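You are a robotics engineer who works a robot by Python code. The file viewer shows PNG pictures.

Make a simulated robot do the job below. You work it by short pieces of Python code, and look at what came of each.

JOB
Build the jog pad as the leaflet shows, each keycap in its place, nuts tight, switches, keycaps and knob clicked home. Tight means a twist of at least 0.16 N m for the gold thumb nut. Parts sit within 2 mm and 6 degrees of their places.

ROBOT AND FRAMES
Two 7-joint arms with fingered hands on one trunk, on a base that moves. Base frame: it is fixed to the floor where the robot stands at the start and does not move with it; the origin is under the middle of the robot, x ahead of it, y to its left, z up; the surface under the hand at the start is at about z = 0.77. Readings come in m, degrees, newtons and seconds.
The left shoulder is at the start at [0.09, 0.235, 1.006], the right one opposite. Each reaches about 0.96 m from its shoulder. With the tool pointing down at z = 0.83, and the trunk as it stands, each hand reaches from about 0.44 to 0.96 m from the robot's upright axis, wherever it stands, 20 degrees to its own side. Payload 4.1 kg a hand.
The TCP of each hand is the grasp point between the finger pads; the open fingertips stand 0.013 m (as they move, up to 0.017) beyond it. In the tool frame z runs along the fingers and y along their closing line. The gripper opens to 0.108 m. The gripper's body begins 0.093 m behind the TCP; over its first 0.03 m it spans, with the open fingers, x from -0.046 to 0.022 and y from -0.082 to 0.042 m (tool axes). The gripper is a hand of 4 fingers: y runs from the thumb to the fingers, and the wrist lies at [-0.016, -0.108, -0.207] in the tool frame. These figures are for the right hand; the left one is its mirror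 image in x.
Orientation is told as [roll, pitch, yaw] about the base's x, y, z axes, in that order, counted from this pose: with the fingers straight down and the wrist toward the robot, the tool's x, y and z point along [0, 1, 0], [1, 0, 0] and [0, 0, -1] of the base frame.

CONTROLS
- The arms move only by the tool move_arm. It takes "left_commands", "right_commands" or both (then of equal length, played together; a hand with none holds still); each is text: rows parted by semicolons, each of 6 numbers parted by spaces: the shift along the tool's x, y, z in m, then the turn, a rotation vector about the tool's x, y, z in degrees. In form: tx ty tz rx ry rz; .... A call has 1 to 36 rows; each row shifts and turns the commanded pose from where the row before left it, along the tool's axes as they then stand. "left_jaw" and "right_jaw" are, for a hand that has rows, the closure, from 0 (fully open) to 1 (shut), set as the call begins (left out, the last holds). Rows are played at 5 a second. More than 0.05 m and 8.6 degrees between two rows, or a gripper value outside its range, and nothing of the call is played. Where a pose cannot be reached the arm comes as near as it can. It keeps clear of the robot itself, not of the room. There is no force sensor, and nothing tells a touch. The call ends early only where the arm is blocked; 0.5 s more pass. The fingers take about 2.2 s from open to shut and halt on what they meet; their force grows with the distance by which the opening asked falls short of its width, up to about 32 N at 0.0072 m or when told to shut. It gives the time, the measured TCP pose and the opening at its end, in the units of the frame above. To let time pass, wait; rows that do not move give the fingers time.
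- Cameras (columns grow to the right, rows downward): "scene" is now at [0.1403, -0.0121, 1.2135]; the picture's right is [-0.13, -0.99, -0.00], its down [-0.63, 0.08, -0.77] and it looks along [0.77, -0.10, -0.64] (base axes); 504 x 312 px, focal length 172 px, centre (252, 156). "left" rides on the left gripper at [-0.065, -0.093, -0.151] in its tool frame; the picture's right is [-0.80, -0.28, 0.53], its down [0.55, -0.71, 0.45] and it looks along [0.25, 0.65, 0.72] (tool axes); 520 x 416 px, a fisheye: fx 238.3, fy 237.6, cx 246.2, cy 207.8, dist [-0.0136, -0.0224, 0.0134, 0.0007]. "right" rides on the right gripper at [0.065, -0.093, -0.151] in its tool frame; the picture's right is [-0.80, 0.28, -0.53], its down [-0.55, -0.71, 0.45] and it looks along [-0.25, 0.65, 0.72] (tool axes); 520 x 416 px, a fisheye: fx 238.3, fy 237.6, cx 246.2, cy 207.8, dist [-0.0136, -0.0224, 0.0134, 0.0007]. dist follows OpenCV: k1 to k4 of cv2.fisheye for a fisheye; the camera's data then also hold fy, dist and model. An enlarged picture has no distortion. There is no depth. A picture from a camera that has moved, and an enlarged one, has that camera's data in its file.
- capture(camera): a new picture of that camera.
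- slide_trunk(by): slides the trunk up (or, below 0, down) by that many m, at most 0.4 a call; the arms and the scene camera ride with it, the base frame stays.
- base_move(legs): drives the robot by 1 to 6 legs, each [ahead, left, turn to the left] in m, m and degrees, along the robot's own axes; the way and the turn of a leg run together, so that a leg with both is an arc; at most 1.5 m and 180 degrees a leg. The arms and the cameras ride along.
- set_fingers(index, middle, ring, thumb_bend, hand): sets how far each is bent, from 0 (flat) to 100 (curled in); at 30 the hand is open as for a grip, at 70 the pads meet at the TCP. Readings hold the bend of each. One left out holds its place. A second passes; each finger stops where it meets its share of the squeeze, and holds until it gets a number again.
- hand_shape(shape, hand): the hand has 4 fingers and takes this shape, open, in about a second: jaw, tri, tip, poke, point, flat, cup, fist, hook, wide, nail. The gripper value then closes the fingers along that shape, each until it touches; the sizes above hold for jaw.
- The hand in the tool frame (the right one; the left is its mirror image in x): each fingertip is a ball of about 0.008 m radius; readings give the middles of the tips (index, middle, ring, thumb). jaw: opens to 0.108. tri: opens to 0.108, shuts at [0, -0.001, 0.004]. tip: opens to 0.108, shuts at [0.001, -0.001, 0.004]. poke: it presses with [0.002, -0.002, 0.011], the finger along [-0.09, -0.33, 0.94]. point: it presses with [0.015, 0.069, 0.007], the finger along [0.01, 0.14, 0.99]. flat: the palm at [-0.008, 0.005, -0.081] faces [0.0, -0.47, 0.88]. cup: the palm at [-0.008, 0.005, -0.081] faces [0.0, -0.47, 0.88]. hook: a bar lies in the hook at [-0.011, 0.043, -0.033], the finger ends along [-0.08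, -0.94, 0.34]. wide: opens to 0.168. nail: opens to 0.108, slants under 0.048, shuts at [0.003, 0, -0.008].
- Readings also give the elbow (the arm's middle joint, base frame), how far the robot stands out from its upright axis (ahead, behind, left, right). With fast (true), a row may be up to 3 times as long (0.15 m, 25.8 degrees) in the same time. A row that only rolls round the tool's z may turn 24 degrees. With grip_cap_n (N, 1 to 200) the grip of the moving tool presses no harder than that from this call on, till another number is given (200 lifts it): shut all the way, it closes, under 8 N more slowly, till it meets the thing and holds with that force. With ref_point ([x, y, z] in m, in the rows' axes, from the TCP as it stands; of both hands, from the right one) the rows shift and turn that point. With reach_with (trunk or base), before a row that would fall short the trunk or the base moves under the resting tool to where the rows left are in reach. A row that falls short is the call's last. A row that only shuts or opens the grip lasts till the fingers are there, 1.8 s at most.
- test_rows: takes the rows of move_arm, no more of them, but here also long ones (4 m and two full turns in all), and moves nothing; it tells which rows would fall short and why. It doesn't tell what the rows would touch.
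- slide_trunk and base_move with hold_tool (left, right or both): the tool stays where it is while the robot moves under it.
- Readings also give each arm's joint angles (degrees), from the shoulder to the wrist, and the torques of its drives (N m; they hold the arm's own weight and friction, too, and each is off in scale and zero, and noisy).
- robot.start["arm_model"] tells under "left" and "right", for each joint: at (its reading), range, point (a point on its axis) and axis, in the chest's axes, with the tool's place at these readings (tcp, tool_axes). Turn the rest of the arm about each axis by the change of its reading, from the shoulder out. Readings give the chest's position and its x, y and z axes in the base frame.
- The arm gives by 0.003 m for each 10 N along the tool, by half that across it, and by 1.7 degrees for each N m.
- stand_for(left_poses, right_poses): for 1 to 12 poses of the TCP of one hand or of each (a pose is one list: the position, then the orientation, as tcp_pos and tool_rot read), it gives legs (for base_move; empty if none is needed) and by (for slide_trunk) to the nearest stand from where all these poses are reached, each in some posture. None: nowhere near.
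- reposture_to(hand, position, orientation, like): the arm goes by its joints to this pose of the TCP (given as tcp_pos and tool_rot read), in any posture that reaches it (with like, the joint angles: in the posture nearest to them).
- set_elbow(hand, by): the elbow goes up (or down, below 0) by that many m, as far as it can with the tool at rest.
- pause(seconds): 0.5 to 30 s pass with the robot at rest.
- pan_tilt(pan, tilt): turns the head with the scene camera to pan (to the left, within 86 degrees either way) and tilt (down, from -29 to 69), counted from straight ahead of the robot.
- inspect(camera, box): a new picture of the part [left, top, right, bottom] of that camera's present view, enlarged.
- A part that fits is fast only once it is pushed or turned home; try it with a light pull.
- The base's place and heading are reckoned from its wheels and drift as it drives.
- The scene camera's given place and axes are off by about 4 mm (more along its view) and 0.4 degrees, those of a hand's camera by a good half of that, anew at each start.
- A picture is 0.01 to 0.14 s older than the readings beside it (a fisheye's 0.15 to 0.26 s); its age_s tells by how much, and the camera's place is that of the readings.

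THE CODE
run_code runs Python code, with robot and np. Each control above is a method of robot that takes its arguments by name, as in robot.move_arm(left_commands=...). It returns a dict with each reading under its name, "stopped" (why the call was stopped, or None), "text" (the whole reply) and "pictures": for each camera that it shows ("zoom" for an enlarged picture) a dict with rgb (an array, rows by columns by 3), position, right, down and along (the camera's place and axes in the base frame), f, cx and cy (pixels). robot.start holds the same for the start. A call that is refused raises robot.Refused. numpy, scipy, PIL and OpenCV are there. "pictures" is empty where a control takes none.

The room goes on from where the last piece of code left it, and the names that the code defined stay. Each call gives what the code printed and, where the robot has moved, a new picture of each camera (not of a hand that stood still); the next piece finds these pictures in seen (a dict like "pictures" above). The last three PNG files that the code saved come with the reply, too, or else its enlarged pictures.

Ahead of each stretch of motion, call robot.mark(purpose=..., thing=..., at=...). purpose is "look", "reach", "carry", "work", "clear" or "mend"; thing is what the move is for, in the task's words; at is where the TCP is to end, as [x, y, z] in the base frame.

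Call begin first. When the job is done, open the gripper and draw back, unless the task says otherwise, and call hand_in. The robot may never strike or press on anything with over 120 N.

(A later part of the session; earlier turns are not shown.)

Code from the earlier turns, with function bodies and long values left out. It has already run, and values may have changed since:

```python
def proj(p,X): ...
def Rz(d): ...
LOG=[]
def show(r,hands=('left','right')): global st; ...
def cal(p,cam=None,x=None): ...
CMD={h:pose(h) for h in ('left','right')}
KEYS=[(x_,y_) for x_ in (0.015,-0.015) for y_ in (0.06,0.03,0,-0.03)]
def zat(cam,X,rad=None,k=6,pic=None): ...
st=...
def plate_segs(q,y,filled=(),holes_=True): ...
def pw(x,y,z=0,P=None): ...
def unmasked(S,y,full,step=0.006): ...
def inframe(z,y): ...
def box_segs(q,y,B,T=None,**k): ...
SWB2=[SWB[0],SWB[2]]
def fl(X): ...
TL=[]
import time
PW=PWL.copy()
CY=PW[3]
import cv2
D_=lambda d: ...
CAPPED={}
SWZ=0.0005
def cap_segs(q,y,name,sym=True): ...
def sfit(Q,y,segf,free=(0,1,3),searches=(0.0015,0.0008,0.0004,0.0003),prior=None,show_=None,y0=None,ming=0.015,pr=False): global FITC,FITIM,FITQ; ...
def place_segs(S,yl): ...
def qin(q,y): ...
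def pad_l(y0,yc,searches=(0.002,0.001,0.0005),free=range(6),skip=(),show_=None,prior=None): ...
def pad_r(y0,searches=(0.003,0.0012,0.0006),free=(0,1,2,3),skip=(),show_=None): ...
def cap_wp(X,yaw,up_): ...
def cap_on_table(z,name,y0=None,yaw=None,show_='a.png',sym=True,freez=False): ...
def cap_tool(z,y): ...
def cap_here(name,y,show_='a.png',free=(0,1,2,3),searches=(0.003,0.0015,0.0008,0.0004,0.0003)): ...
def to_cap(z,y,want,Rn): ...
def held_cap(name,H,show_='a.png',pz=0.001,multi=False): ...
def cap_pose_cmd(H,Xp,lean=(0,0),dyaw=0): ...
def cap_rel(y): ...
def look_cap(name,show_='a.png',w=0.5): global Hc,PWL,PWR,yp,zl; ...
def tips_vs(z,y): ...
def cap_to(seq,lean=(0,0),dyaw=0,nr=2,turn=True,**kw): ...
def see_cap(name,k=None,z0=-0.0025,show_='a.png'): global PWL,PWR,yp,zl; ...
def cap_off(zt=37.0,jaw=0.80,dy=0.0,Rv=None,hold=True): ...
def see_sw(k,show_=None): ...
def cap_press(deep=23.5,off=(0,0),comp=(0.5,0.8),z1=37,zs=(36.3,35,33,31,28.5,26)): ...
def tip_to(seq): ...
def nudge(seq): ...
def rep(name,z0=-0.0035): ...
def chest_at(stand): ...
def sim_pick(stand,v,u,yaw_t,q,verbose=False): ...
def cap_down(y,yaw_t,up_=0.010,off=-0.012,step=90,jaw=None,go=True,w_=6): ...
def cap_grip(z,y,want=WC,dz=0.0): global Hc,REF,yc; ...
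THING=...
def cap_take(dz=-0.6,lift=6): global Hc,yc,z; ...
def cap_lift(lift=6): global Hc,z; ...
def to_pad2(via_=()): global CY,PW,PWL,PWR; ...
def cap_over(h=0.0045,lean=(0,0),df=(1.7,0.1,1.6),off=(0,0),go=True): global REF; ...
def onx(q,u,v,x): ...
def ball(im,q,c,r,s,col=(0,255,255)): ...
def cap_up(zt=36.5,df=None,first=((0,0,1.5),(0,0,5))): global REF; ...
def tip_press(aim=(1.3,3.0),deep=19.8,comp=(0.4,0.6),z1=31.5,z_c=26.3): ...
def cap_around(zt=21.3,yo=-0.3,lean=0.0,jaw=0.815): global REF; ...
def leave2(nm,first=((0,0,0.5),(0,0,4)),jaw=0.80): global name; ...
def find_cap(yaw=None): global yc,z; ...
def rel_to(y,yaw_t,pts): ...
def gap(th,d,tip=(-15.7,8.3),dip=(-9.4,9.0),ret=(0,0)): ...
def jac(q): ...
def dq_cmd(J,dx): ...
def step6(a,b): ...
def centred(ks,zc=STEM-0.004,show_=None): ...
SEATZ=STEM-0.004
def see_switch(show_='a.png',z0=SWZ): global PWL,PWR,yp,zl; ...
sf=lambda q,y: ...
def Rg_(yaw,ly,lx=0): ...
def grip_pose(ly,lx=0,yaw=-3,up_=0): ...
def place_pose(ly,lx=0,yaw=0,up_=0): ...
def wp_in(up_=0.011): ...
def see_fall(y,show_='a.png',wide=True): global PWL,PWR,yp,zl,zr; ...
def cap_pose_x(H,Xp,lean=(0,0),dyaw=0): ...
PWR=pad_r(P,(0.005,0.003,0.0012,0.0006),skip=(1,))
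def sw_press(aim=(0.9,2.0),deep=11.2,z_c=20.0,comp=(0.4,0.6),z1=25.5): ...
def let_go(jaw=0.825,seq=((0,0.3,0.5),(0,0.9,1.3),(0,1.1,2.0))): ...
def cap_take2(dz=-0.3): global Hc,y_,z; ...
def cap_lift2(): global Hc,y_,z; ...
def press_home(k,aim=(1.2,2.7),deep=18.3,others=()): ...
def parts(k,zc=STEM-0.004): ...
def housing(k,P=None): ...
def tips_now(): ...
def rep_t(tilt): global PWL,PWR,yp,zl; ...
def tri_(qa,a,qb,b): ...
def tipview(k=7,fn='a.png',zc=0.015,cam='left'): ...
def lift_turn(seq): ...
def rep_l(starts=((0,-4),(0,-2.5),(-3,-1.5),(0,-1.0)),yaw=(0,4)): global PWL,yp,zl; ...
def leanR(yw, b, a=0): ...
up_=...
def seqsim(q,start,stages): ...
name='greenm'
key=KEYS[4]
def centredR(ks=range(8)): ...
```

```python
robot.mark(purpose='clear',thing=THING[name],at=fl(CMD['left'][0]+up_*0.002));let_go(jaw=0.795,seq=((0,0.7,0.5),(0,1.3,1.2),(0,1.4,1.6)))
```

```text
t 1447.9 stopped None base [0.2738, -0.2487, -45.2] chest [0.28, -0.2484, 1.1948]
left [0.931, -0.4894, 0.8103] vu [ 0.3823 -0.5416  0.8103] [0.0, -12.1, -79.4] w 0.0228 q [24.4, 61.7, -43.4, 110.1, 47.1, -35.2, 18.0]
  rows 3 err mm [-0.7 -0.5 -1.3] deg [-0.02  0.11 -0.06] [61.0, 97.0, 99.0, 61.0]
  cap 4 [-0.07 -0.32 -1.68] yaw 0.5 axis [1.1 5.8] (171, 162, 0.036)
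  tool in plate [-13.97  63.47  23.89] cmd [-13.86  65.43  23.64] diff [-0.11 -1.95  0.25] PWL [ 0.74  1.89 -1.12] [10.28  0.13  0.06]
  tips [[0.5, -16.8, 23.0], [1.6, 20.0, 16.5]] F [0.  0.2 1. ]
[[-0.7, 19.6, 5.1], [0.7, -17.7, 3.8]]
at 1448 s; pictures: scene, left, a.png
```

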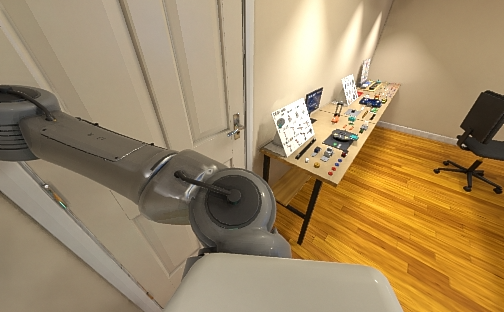

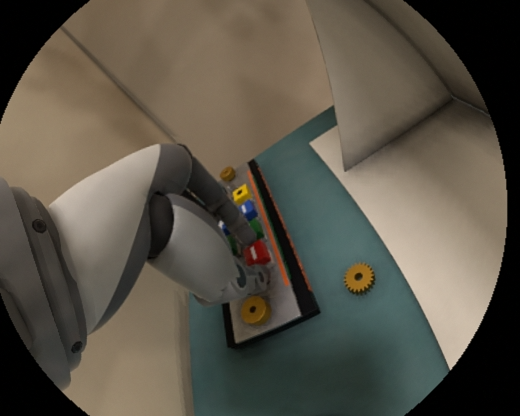

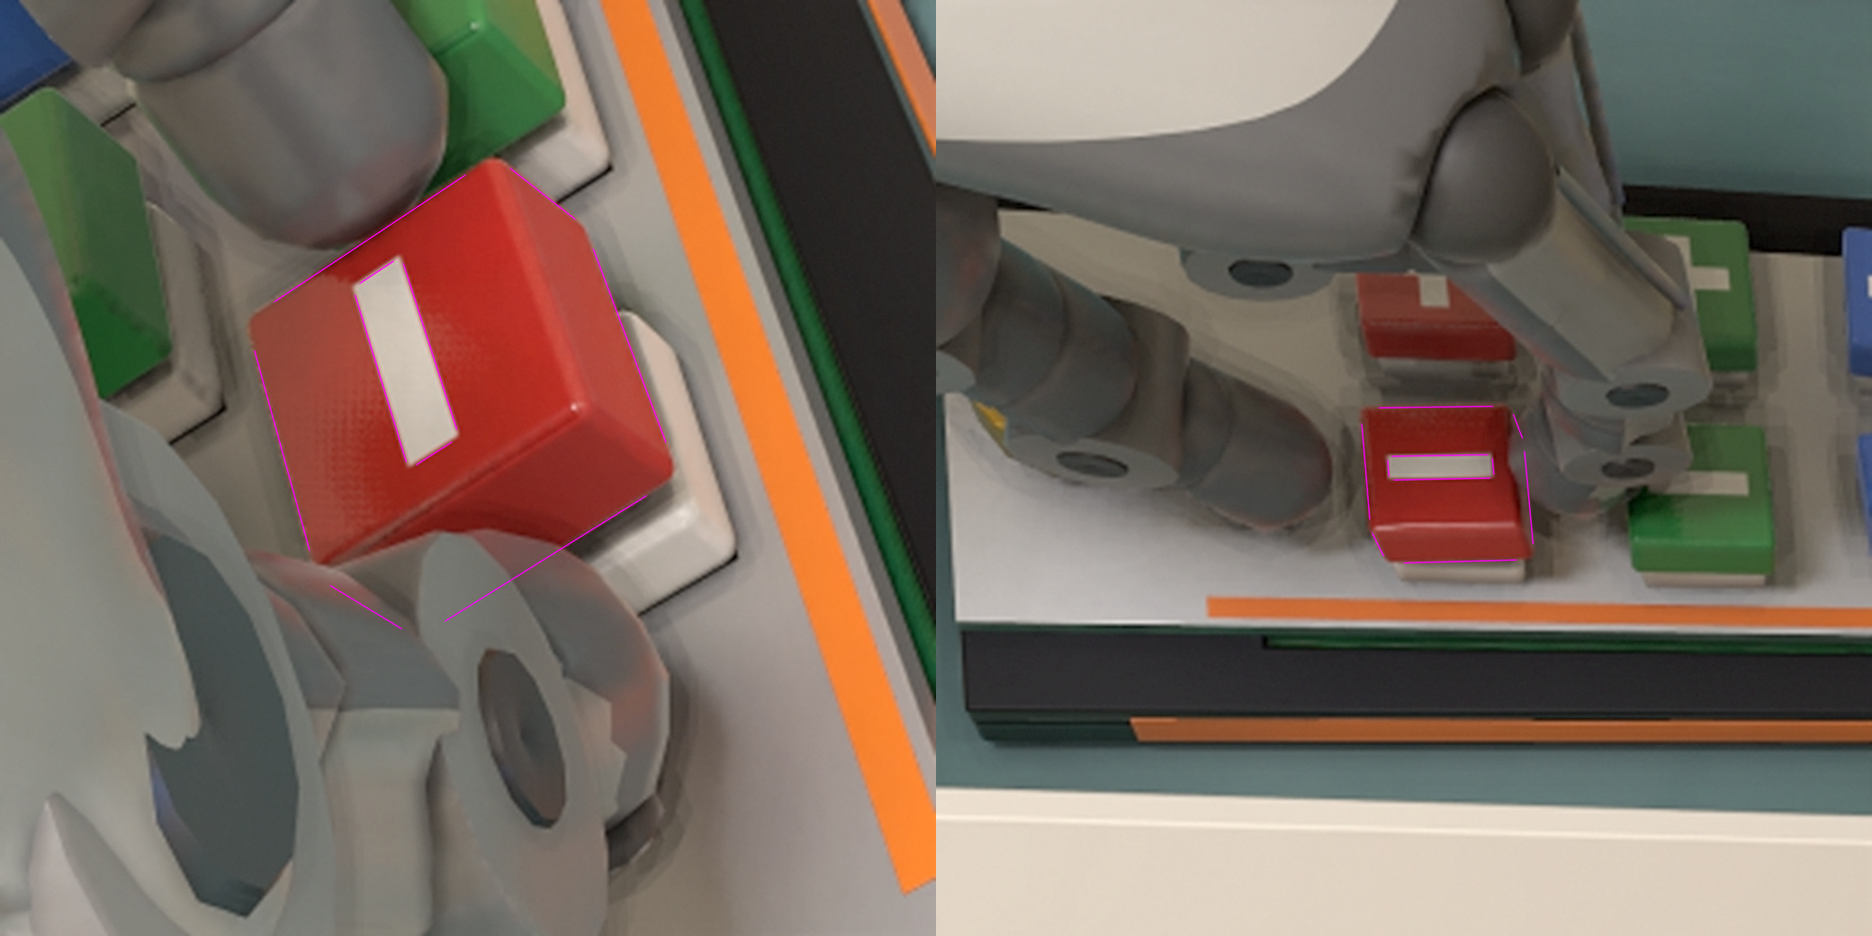

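```python
nudge([(0,0,1.5),(0,0,3.5),(0,0,5)]);time.sleep(0.4);rep(name,-0.002)
```

```text
t 1449.0 stopped None base [0.2738, -0.2487, -45.2] chest [0.2799, -0.2483, 1.1948]
left [0.9318, -0.489, 0.8167] vu [ 0.3831 -0.5413  0.8167] [0.0, -12.1, -79.4] w 0.019 q [24.7, 62.2, -43.2, 110.6, 47.5, -35.6, 18.2]
  rows 3 err mm [ 0.1 -0.1  0.1] deg [-0.02  0.11 -0.06] [61.0, 93.0, 95.0, 63.0]
  cap 4 [-0.12  0.29 -2.79] yaw 0.3 axis [ 0.1 -0.6] (168, 163, 0.03)
  tool in plate [-13.7   63.58  29.32] cmd [-13.86  65.43  28.64] diff [ 0.16 -1.85  0.68] PWL [ 0.9   2.42 -0.92] [10.31  0.19  0.15]
  tips [[1.7, -16.4, 27.9], [1.4, 22.1, 21.3]] F [0.1 0.3 0.4]
at 1449 s; pictures: scene, left, a.png
```

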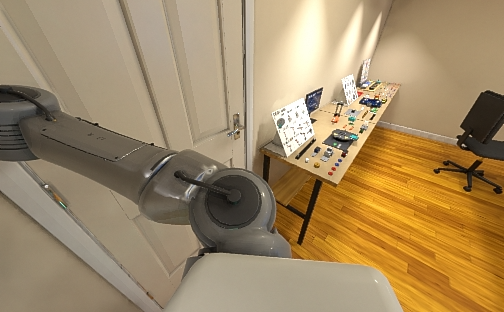

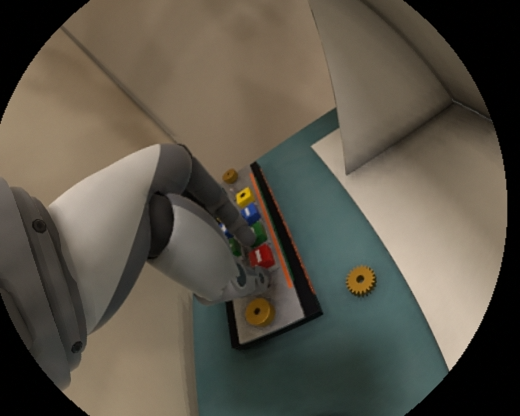

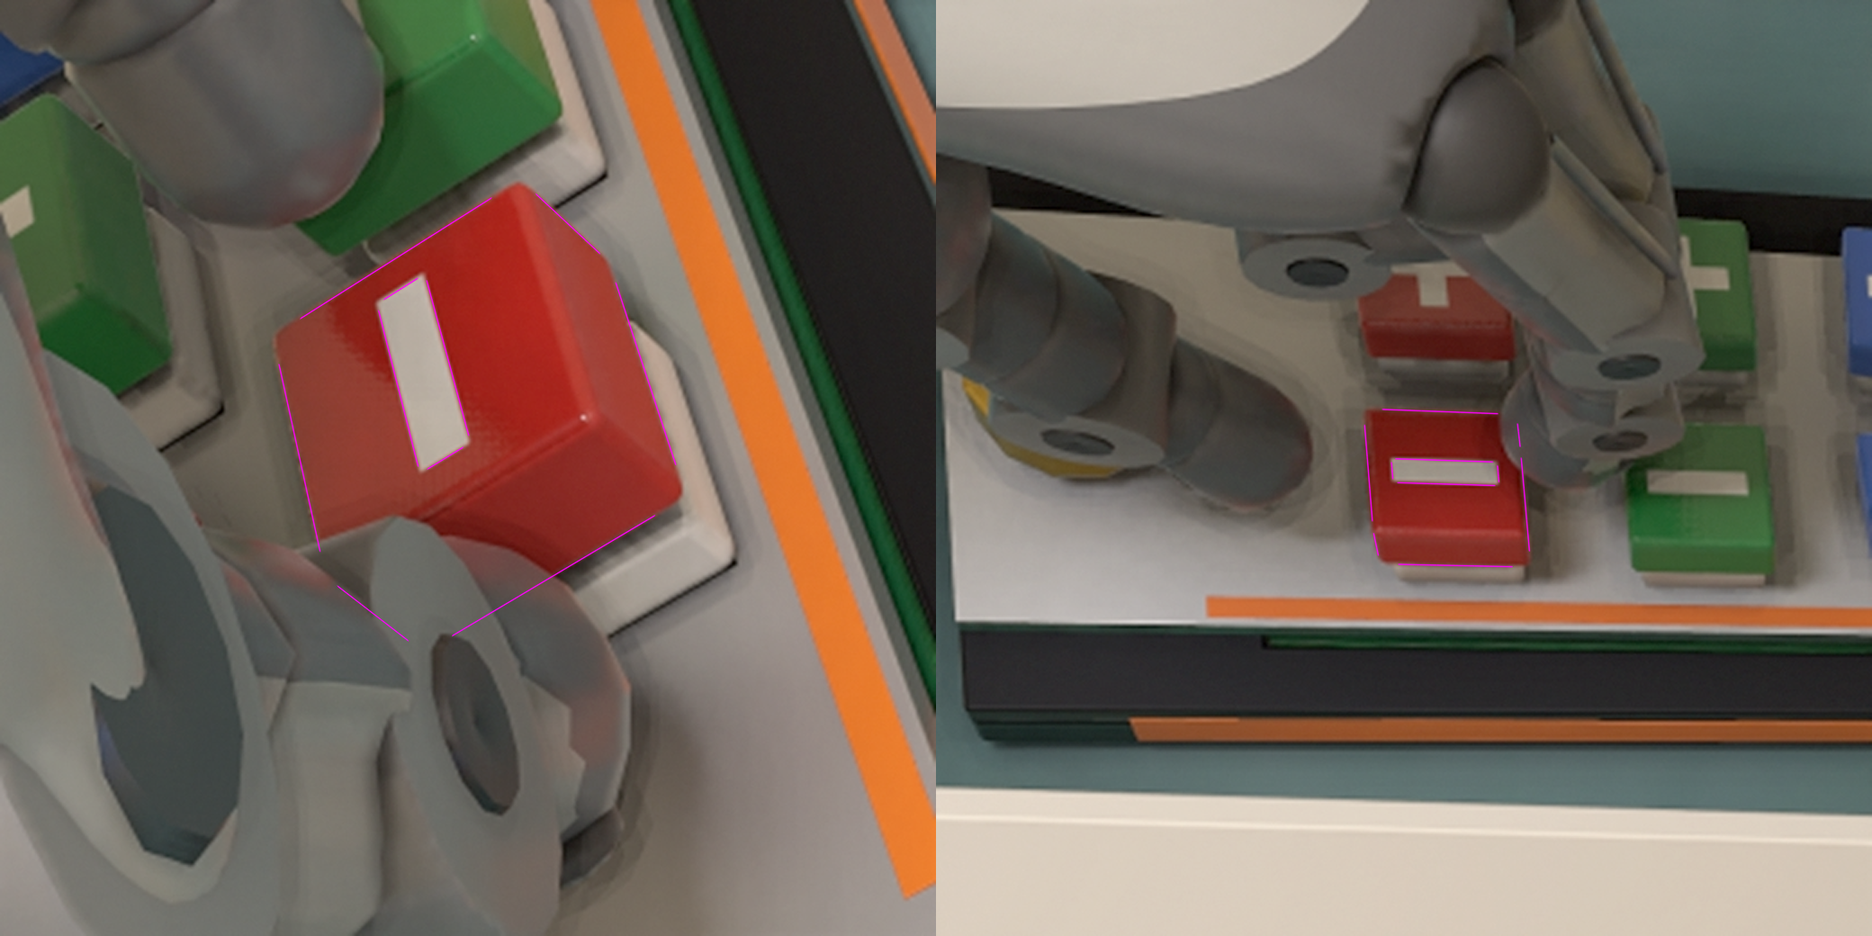

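```python
cap_up(df=np.array([0.0,-1.9,0.2]),first=((0,0,1.5),))
for i in range(2):
    show(robot.pause(seconds=0.5),());print(st['clock'],st['left_bend'],np.round(np.array(st['left_fingertips'])[[0,3]]*1000,1).tolist())
REF=[LOG[-1]];rep(name,-0.0025)
```

```text
t 1450.4 stopped None base [0.2738, -0.2487, -45.2] chest [0.2801, -0.2488, 1.1947]
left [0.9331, -0.4845, 0.8237] vu [ 0.385  -0.537   0.8237] [0.1, 0.0, -79.8] w 0.0189 q [34.1, 63.2, -48.2, 109.8, 56.0, -48.8, 17.5]
  rows 5 err mm [ 0.3 -0.3 -0.6] deg [ 0.02 -0.1   0.04] [61.0, 93.0, 95.0, 63.0]
t 1451.7 stopped None base [0.2738, -0.2487, -45.2] chest [0.28, -0.2485, 1.1948]
left [0.933, -0.4847, 0.824] vu [ 0.3849 -0.5372  0.824 ] [0.1, -0.1, -79.8] w 0.0001 q [34.1, 63.2, -48.2, 109.9, 56.0, -48.8, 17.5]
   [69.0, 95.0, 97.0, 70.0] [[-0.0018, 0.0051, 0.0042], [0.0082, -0.0038, -0.0538], [0.0269, -0.0081, -0.0631], [-0.001, -0.0074, 0.0041]]
  cap 4 [-0.15  0.18 -2.72] yaw 0.0 axis [ 0.2 -0.3] (126, 119, 0.029)
  tool in plate [-11.7   67.34  36.78] cmd [-12.   69.9  36.3] diff [ 0.3  -2.56  0.48] PWL [-0.25  0.83 -1.28] [10.17  0.12  0.01]
  tips [[1.5, 2.2, 32.6], [2.3, 14.7, 32.7]] F [0. 0. 0.]
t 1452.2 stopped None base [0.2738, -0.2487, -45.2] chest [0.28, -0.2485, 1.1948]
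1452.2 [67.0, 97.0, 99.0, 70.0] [[-1.1, 7.3, 4.7], [-2.6, -2.0, 2.6]]
t 1452.8 stopped None base [0.2738, -0.2487, -45.2] chest [0.28, -0.2485, 1.1948]
1452.8 [68.0, 99.0, 100.0, 70.0] [[-1.7, 4.8, 5.2], [-2.1, -5.3, 3.4]]
  cap 4 [-0.03  0.07 -3.2 ] yaw 0.0 axis [ 0.6 -0.2] (114, 88, 0.045)
  tool in plate [-8.29 61.84 25.96] cmd [-12.   69.9  36.3] diff [  3.71  -8.06 -10.34] PWL [-2.14  8.    6.34] [10.92 -1.3   3.21]
  tips [[4.9, -3.2, 21.1], [4.6, 7.0, 22.3]] F [0. 0. 0.]
at 1457 s; pictures: scene, left, a.png
```

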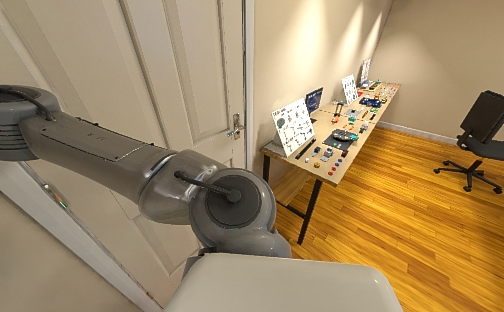

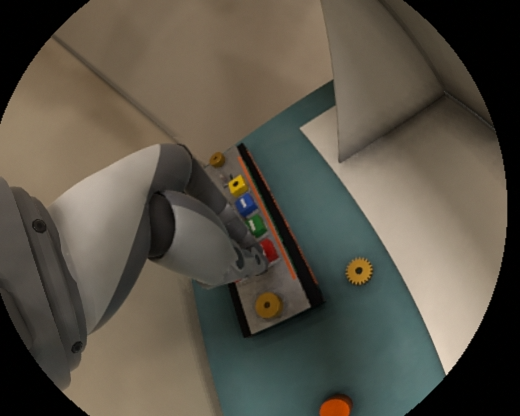

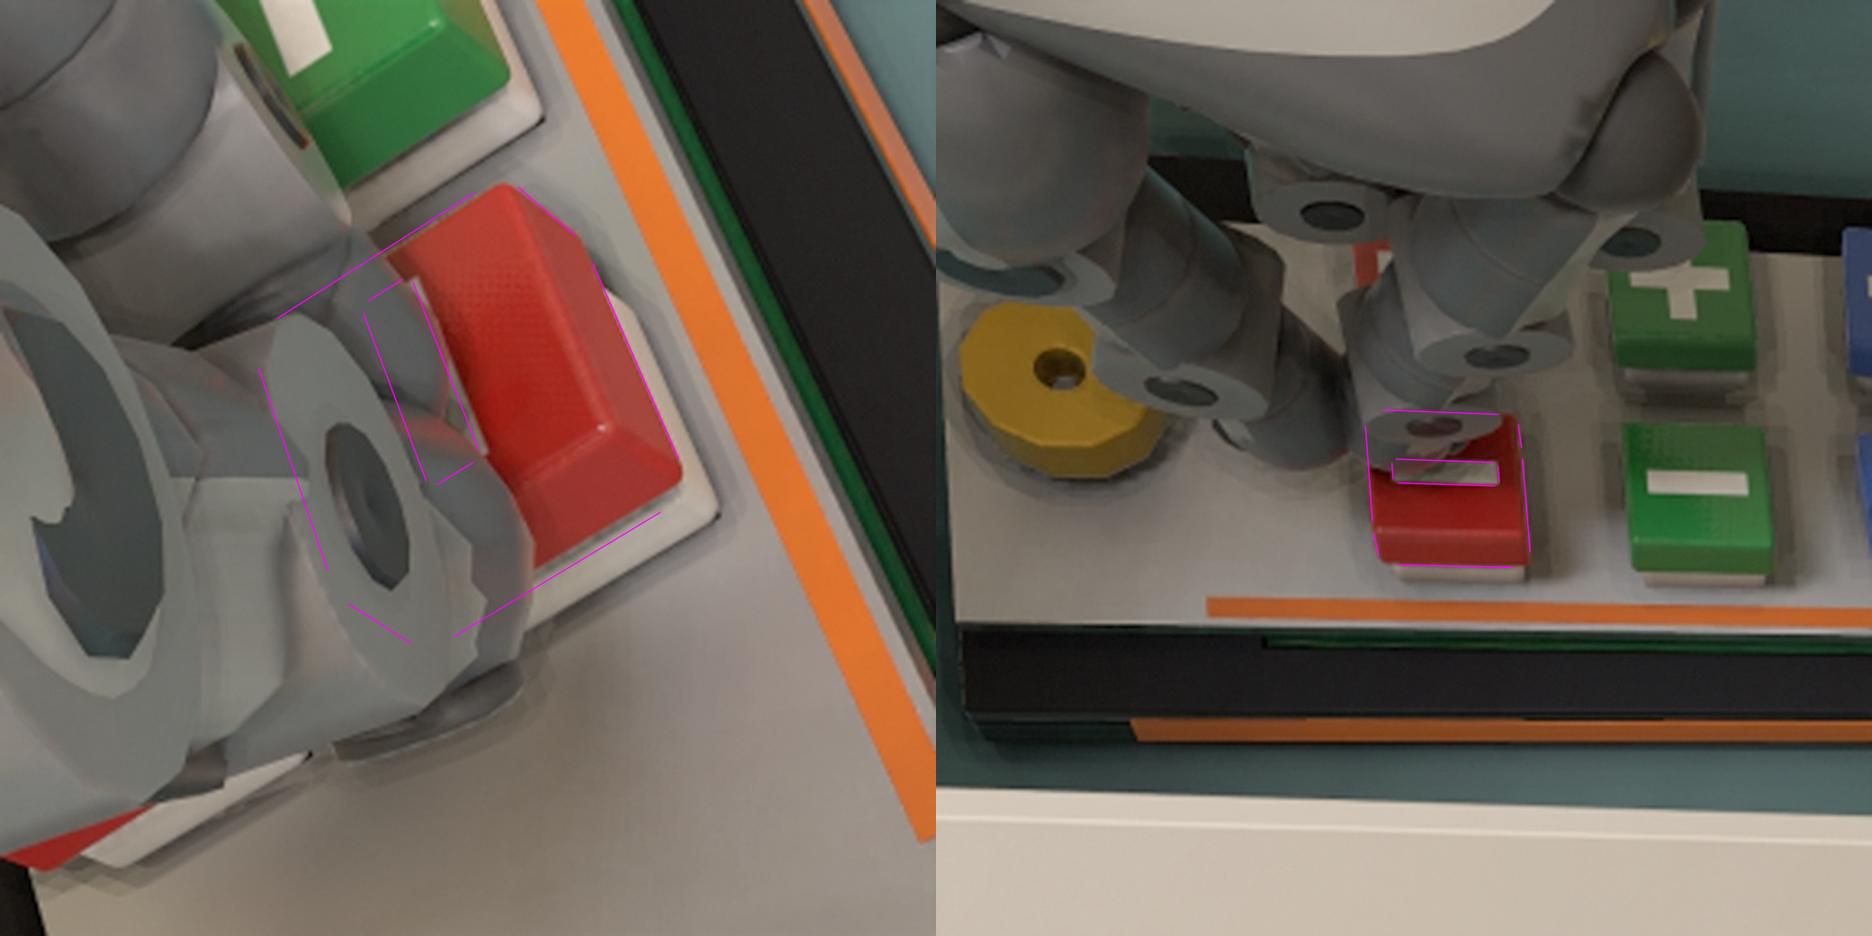

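```python
PWL=PW.copy();PWL[4:]=0
for i in range(3):
    show(robot.pause(seconds=0.5),());print(st['clock'],st['left_bend'],np.round(np.array(st['left_fingertips'])[[0,3]]*1000,1).tolist())
```

```text
t 1457.7 stopped None base [0.2738, -0.2487, -45.2] chest [0.28, -0.2485, 1.1948]
1457.7 [68.0, 97.0, 99.0, 70.0] [[-2.0, 6.1, 5.5], [-1.7, -3.1, 3.0]]
t 1458.3 stopped None base [0.2738, -0.2487, -45.2] chest [0.28, -0.2485, 1.1948]
1458.3 [68.0, 98.0, 100.0, 70.0] [[-2.3, 4.2, 4.4], [-1.9, -5.5, 3.0]]
t 1458.9 stopped None base [0.2738, -0.2487, -45.2] chest [0.28, -0.2485, 1.1948]
1458.9 [68.0, 98.0, 100.0, 70.0] [[-2.3, 4.2, 4.4], [-1.9, -5.5, 3.0]]
at 1459 s; pictures: scene
```

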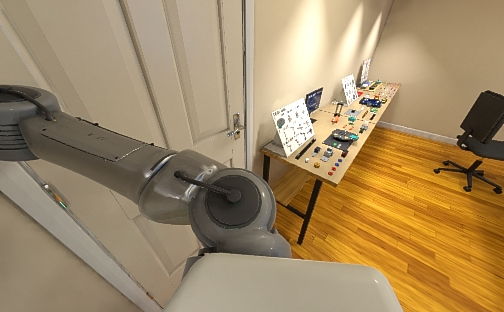

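```python
def watch(n=5,dt=0.4):
    prev=None
    for i in range(n):
        r=robot.inspect(camera='left',box=[205,205,325,325]);g=cv2.GaussianBlur(r['pictures']['zoom']['rgb'].astype(np.float32).mean(2),(0,0),3)
        print(r.get('clock'),'' if prev is None else 'diff %.2f'%np.abs(g-prev).mean(),r.get('left_bend'),np.round(np.array(r['left_fingertips'])[[0,3]]*1000,1).tolist() if 'left_fingertips' in r else r['text'][:80]);prev=g;time.sleep(dt)
watch()
```

```text
None  None 3.77 times; it has an f, cx and cy of its own
None diff 8.32 None 3.77 times; it has an f, cx and cy of its own
None diff 8.88 None 3.77 times; it has an f, cx and cy of its own
None diff 7.26 None 3.77 times; it has an f, cx and cy of its own
None diff 2.14 None 3.77 times; it has an f, cx and cy of its own
at 1463 s; pictures: 8722_zoom.png, 8723_zoom.png, 8724_zoom.png
```

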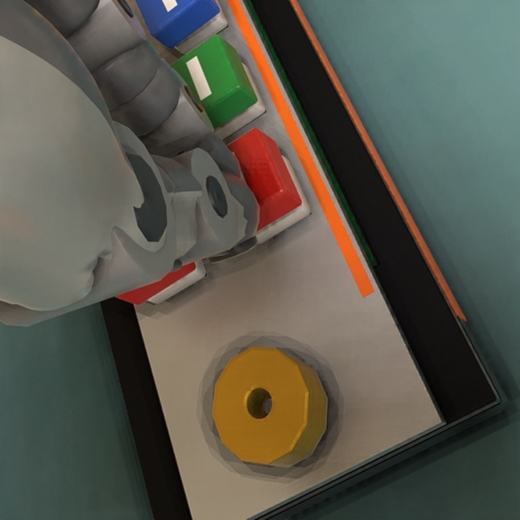

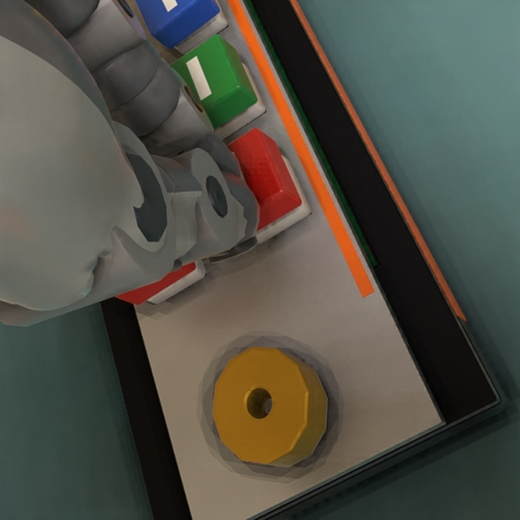

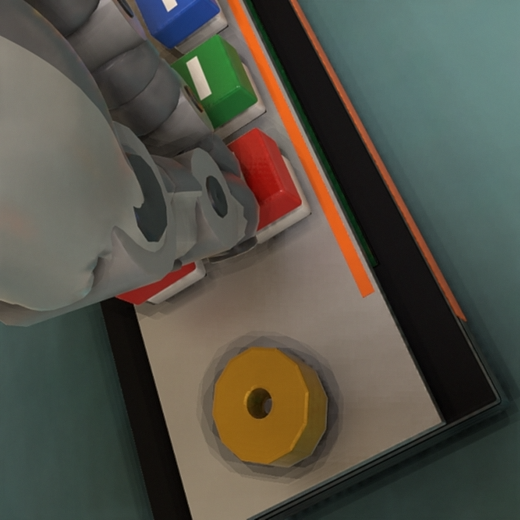

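```python
show(robot.pause(seconds=0.5),());print(st['clock'],st['left_bend'],np.round(np.array(st['left_fingertips'])[[0,3]]*1000,1).tolist())
PWL=TL[-2]['PWL'].copy();REF=[LOG[-1]];rep(name,-0.0025)
```

```text
t 1465.8 stopped None base [0.2738, -0.2487, -45.2] chest [0.28, -0.2485, 1.1948]
1465.8 [68.0, 98.0, 100.0, 70.0] [[-2.3, 4.2, 4.4], [-1.9, -5.5, 3.0]]
  cap 4 [-0.51  0.22 -1.41] yaw 0.1 axis [-0.9 -0.3] (115, 87, 0.066)
  tool in plate [-8.31 61.74 25.97] cmd [-12.   69.9  36.3] diff [  3.69  -8.16 -10.33] PWL [-2.14  8.    6.35] [10.91 -1.31  3.2 ]
  tips [[4.3, -2.7, 21.9], [4.8, 7.1, 22.7]] F [0. 0. 0.]
at 1471 s; pictures: scene, a.png
```

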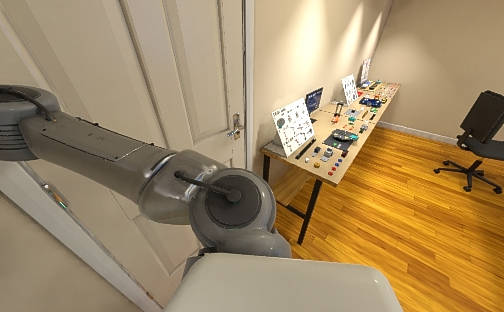

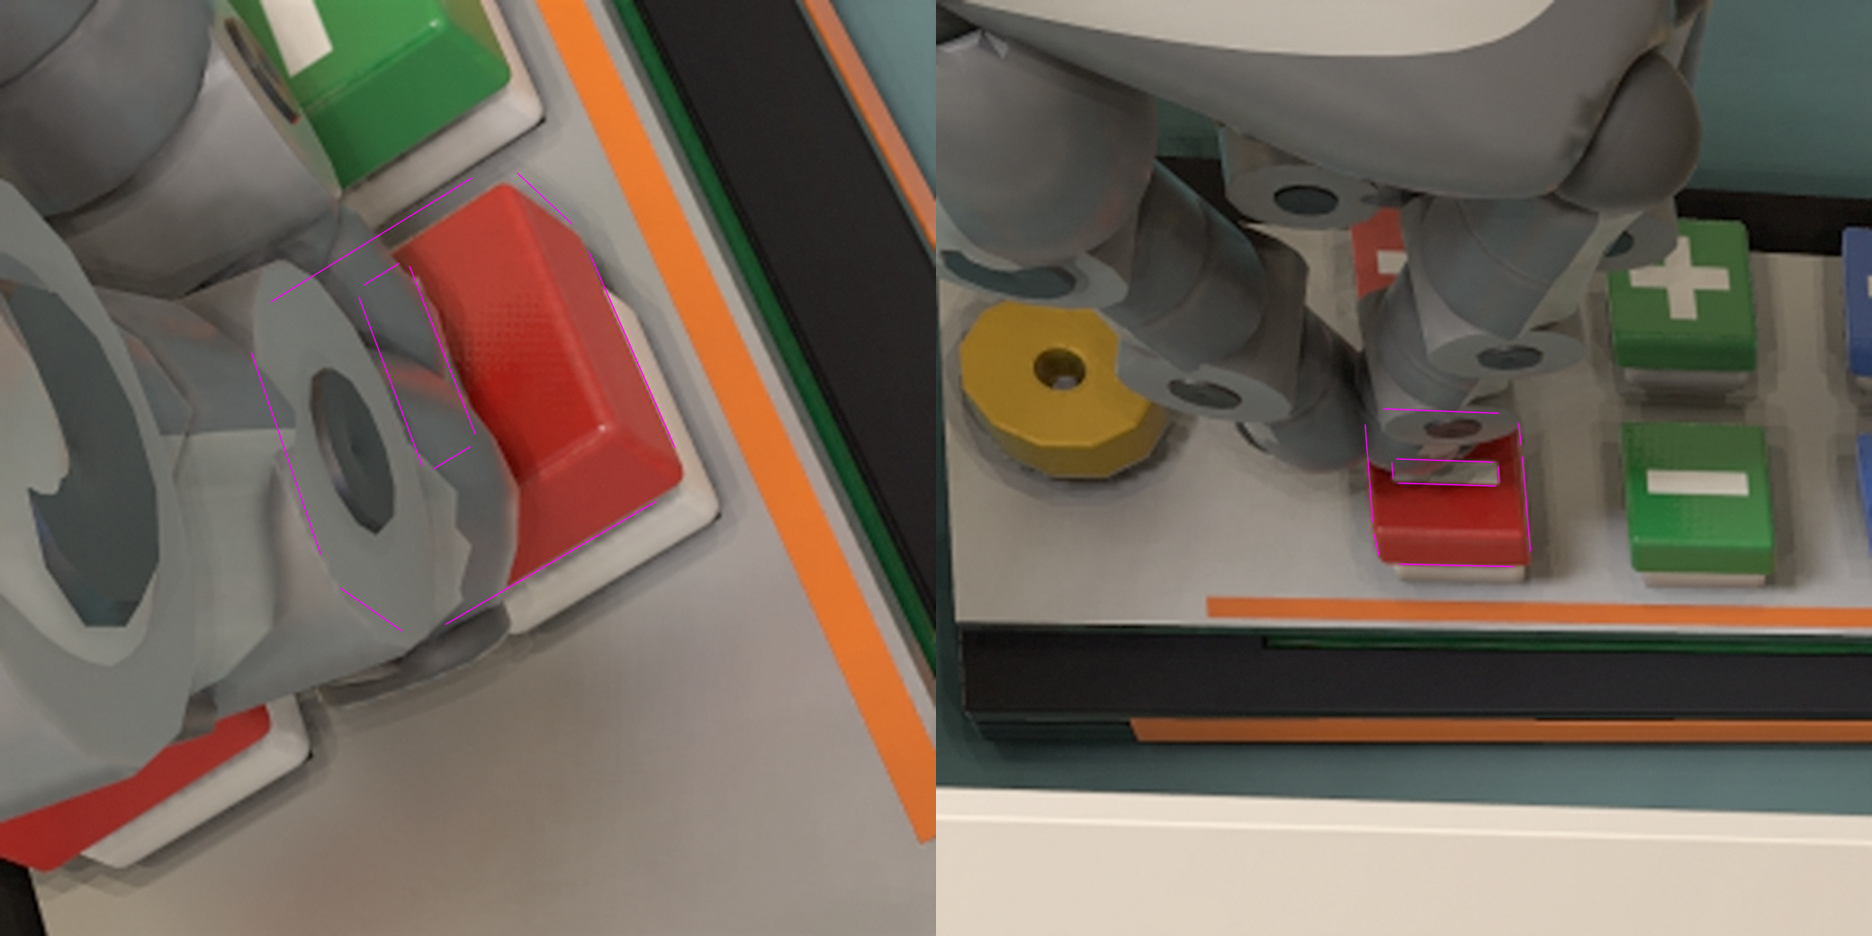

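```python
def watch(n=6,dt=0.3):
    G=[]
    for i in range(n):
        z_=zat('right',pw(*key,0.02,PWR),k=12);g=cv2.GaussianBlur(z_['rgb'].astype(np.float32).mean(2),(0,0),1.5);G.append(g);time.sleep(dt)
    q=inframe(z_,PWR);out=[]
    for P_ in ((key[0]-0.006,key[1]-0.002,0.040),(key[0]-0.006,key[1]+0.028,0.045)):
        u,v=proj(q,np.array([P_]))[0].astype(int);T_=G[0][v-35:v+35,u-35:u+35];o=[]
        for g in G:
            r=cv2.matchTemplate(g[v-80:v+80,u-80:u+80],T_,cv2.TM_CCOEFF_NORMED);j=np.unravel_index(r.argmax(),r.shape);o.append((int(j[1]-45),int(j[0]-45)))
        out.append(o)
    print('px per mm %.1f'%(q['f']/np.linalg.norm(q['position']-[*key,0.04])/1000),out)
watch()
P=pad_l(TL[-3]['PWL'],key[1],(0.001,0.0006,0.0004),skip=(4,),show_='a.png');print(np.round(Rz(CY).T@(P[:3]-PW[:3])*1000,2),np.round(P[3:],2),FITQ)
```

```text
px per mm 3.8 [[(0, 0), (0, 0), (0, 0), (0, 0), (0, 0), (0, 0)], [(0, 0), (0, 0), (0, 0), (0, 0), (0, 0), (0, 0)]]
[-2.1   7.84  6.17] [10.9  -1.28  3.14] (486, 440, 0.026)
at 1478 s; pictures: a.png
```

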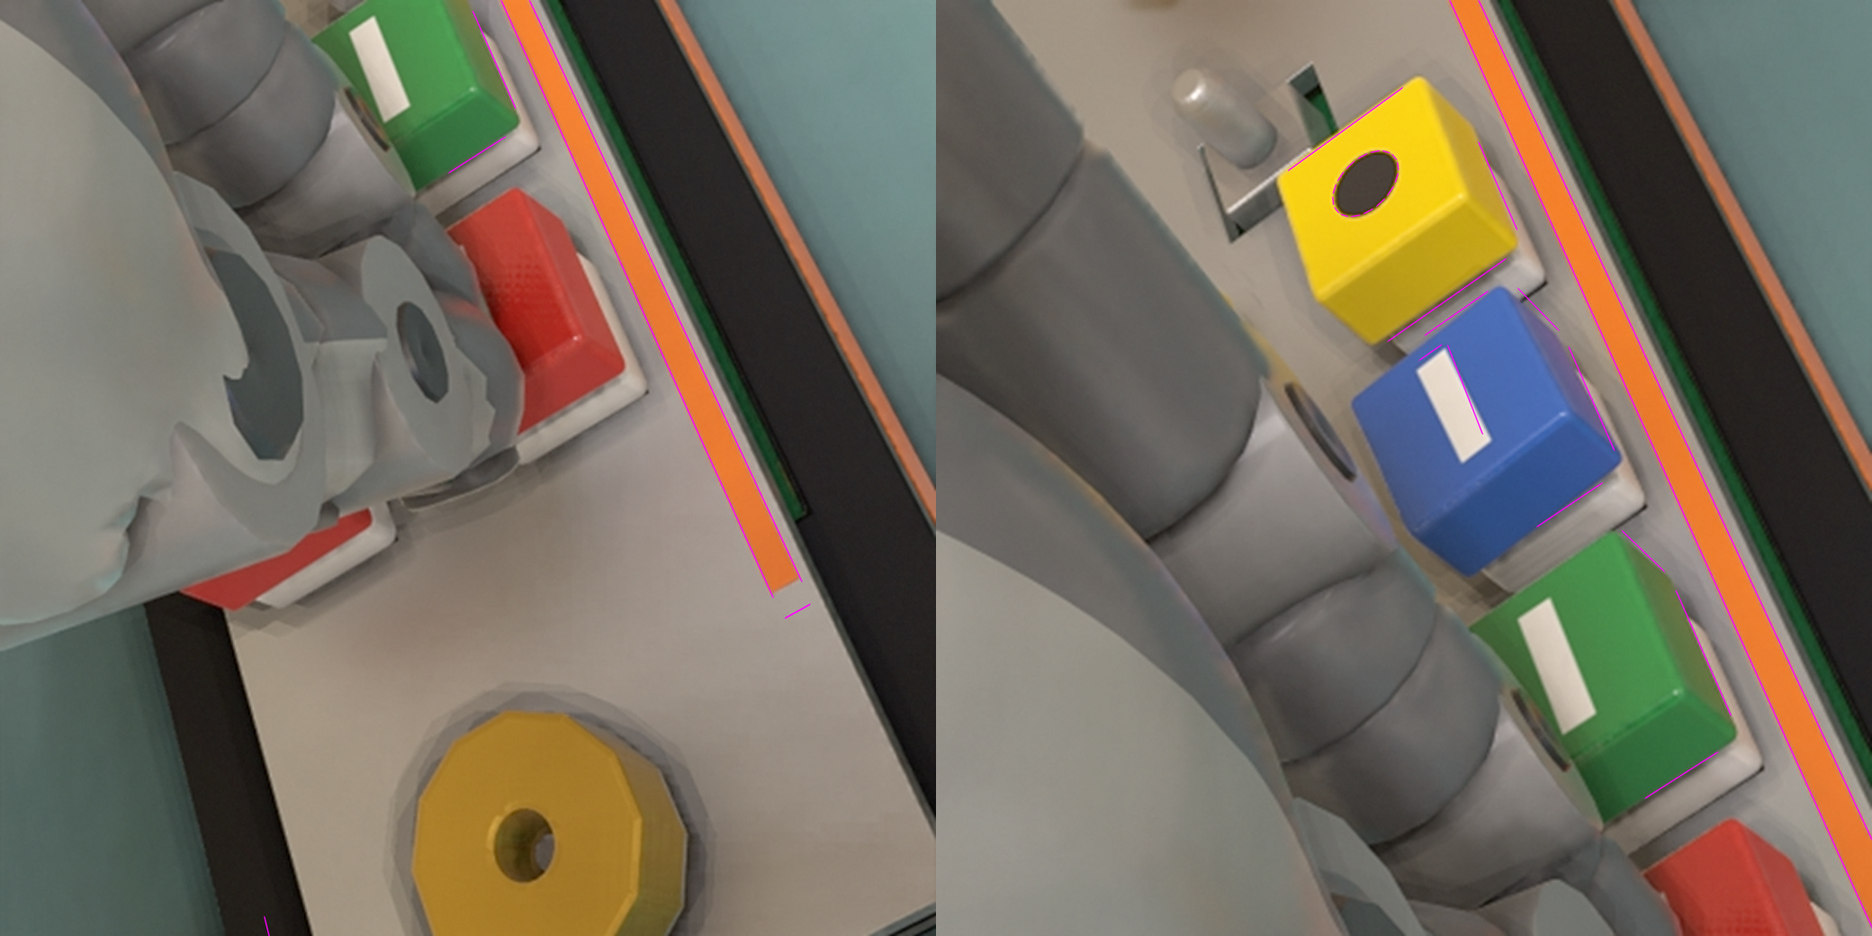

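```python
CYAW={0:1.2,1:0.7,2:-2.1,3:1.3,5:-0.1,6:3.6,7:-1.8}
def pad_segs(q,y,skip=()):
    S=[(np.array(s[0],float),np.array(s[1],float),s[2]) for s in plate_segs(q,y,range(8))];qp=qin(q,y)
    for k,(kx,ky) in enumerate(KEYS):
        if k in skip: continue
        if k in CAPPED: yl=np.array([kx,ky,SEATZ,CYAW.get(k,0),0,0]);S+=place_segs(cap_segs(qp,yl,CAPPED[k]),yl)
        else: yl=np.array([kx,ky,SWZ,0,0,0]);S+=place_segs(box_segs(qp,yl,SWB2,hide={}),yl)
    return S
def pad_l(y0,yc,searches=(0.002,0.001,0.0005),free=range(6),skip=(),show_=None,prior=(0.01,0.01,0.01,3,0.05,0.05)):
    pic=robot.capture(camera='left')['pictures']['left'];full=cal(pic,'left');c0=np.clip(yc,-0.06,0.08);cs=[c for c in (c0,c0-0.075,c0+0.075) if abs(c)<0.14]
    Q=[cal(zat('left',pw(-0.004,c,0,y0),0.045,pic=pic)) for c in cs]
    def sf(q,y): return [(np.array(s[0]),np.array(s[1]),s[2]) for s in unmasked(pad_segs(full,y,skip),y,full,0.003)]
    y=sfit(Q,y0,sf,free=(0,1,3),searches=searches[:1],ming=0.02);y=sfit(Q,y,sf,free=(0,1,2,3),searches=searches[1:2],ming=0.02)
    return sfit(Q,y,sf,free=free,searches=searches[1:],show_=show_,ming=0.02,prior=prior)
PWL=PW.copy();PWL[4:]=0;PWL[:3]+=Rz(CY)@np.array([-0.25,0.83,-1.28])/1000
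rep(name,-0.0025)
```

```text
cap 4 [-0.1   0.06 -2.88] yaw 0.0 axis [ 0.2 -0. ] (123, 108, 0.031)
  tool in plate [-11.77  67.49  36.98] cmd [-12.   69.9  36.3] diff [ 0.23 -2.41  0.68] PWL [-0.23  0.67 -1.46] [10.14  0.12 -0.01]
  tips [[1.0, 3.3, 32.6], [1.3, 13.0, 34.0]] F [0. 0. 0.]
at 1485 s; pictures: a.png
```

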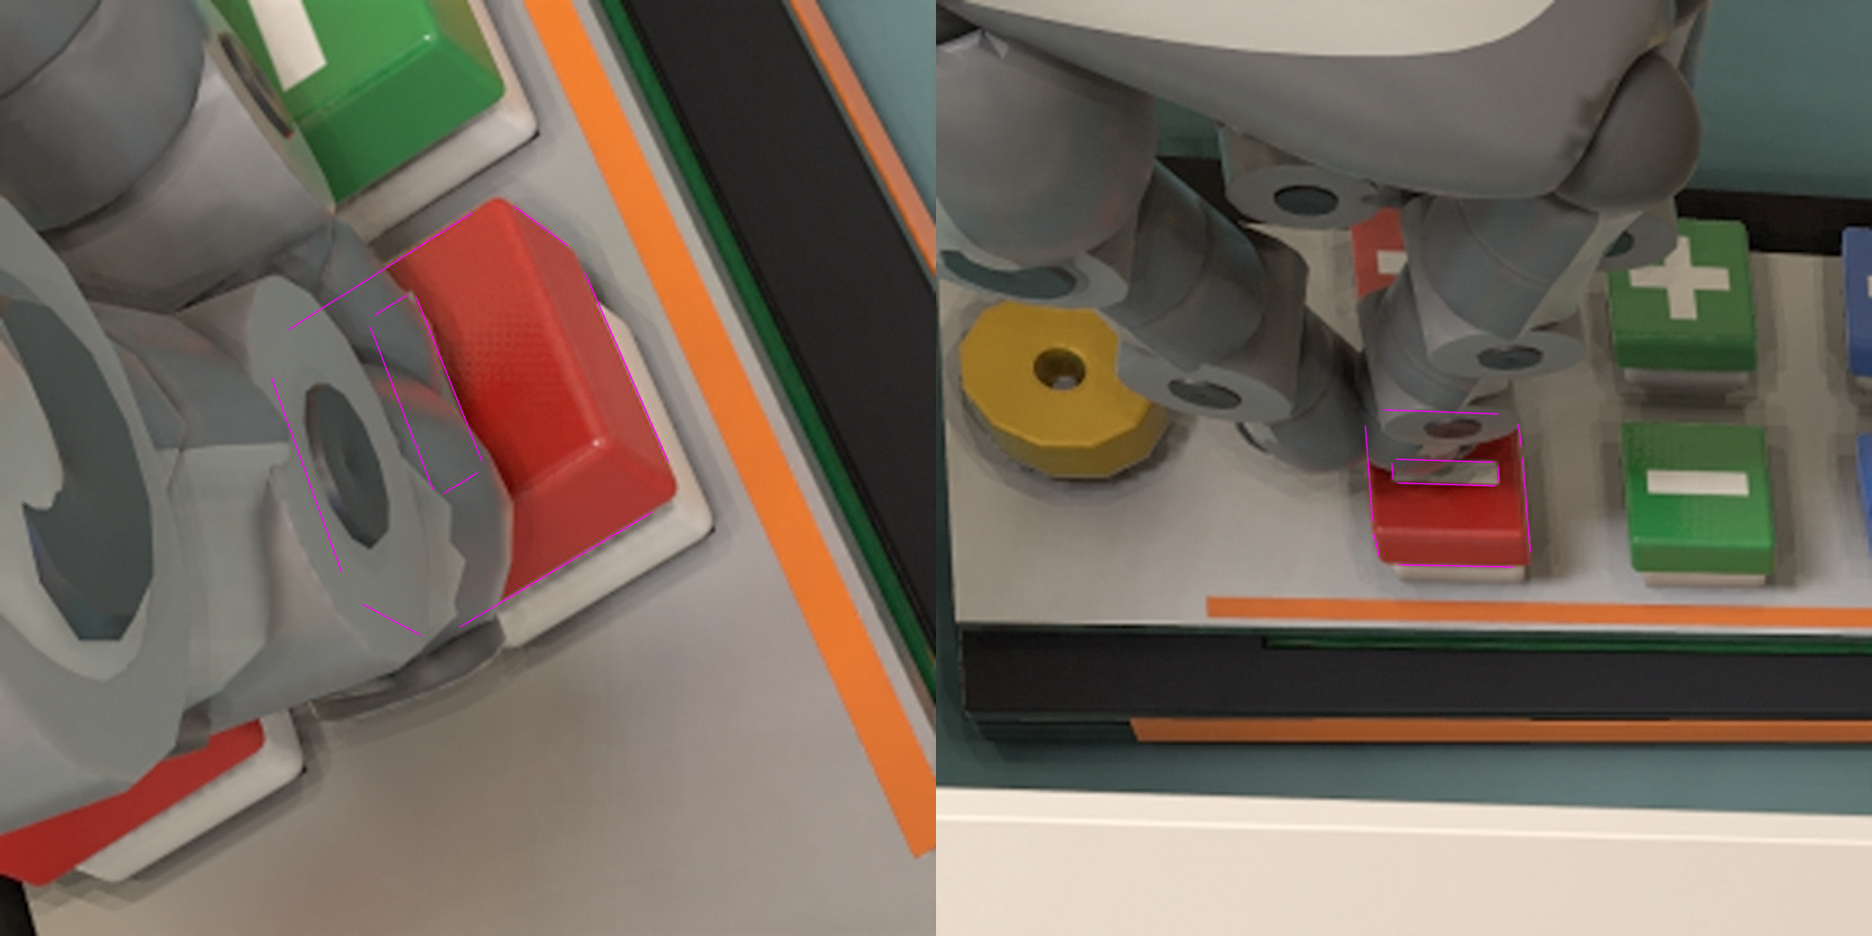

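```python
robot.mark(purpose='work',thing=THING[name],at=fl(pw(*key,0.024)))
tip_press(aim=(0.9,2.7),deep=18.5);rep(name);CAPPED[4]=name;print(st['left_bend'],np.round(np.array(st['left_fingertips'])[[0,3]]*1000,1).tolist());centred([4,5,6])
```

```text
t 1488.0 stopped None base [0.2738, -0.2487, -45.2] chest [0.2801, -0.2485, 1.1948]
left [0.9332, -0.4852, 0.824] vu [ 0.385  -0.5377  0.824 ] [0.1, 0.0, -79.8] w 0.0001 q [34.0, 63.0, -48.1, 109.8, 55.8, -48.8, 17.5]
  rows 12 err mm [ 0.4 -0.4  0.8] deg [ 0.02 -0.1   0.04] [68.0, 96.0, 98.0, 70.0]
  cap 4 [ 0.16  0.22 -4.76] yaw 0.1 axis [0.6 0.2] (120, 98, 0.042)
  tool in plate [-12.32  68.08  36.19] cmd [-12.1  69.3  35.2] diff [-0.22 -1.22  0.99] PWL [-0.02  0.33 -1.78] [10.17 -0.07  0.18]
  tips [[0.4, 3.9, 31.8], [1.5, 15.9, 31.9]] F [-0.2 -0.4 -0.8]
[68.0, 96.0, 98.0, 70.0] [[-2.3, 4.2, 4.4], [-1.2, -7.8, 4.3]]
4 redm [-0.04  0.73] yaw 0.3 (52, 40) | [-0.07  0.29] yaw -0.1 (61, 51)
5 greenm [0.02 0.09] yaw -0.1 (67, 65) | [0.04 0.16] yaw -0.4 (90, 90)
6 bluem [0.01 0.06] yaw 3.6 (90, 90) | [0.03 0.15] yaw 3.6 (90, 85)
at 1500 s; pictures: scene, a.png
```

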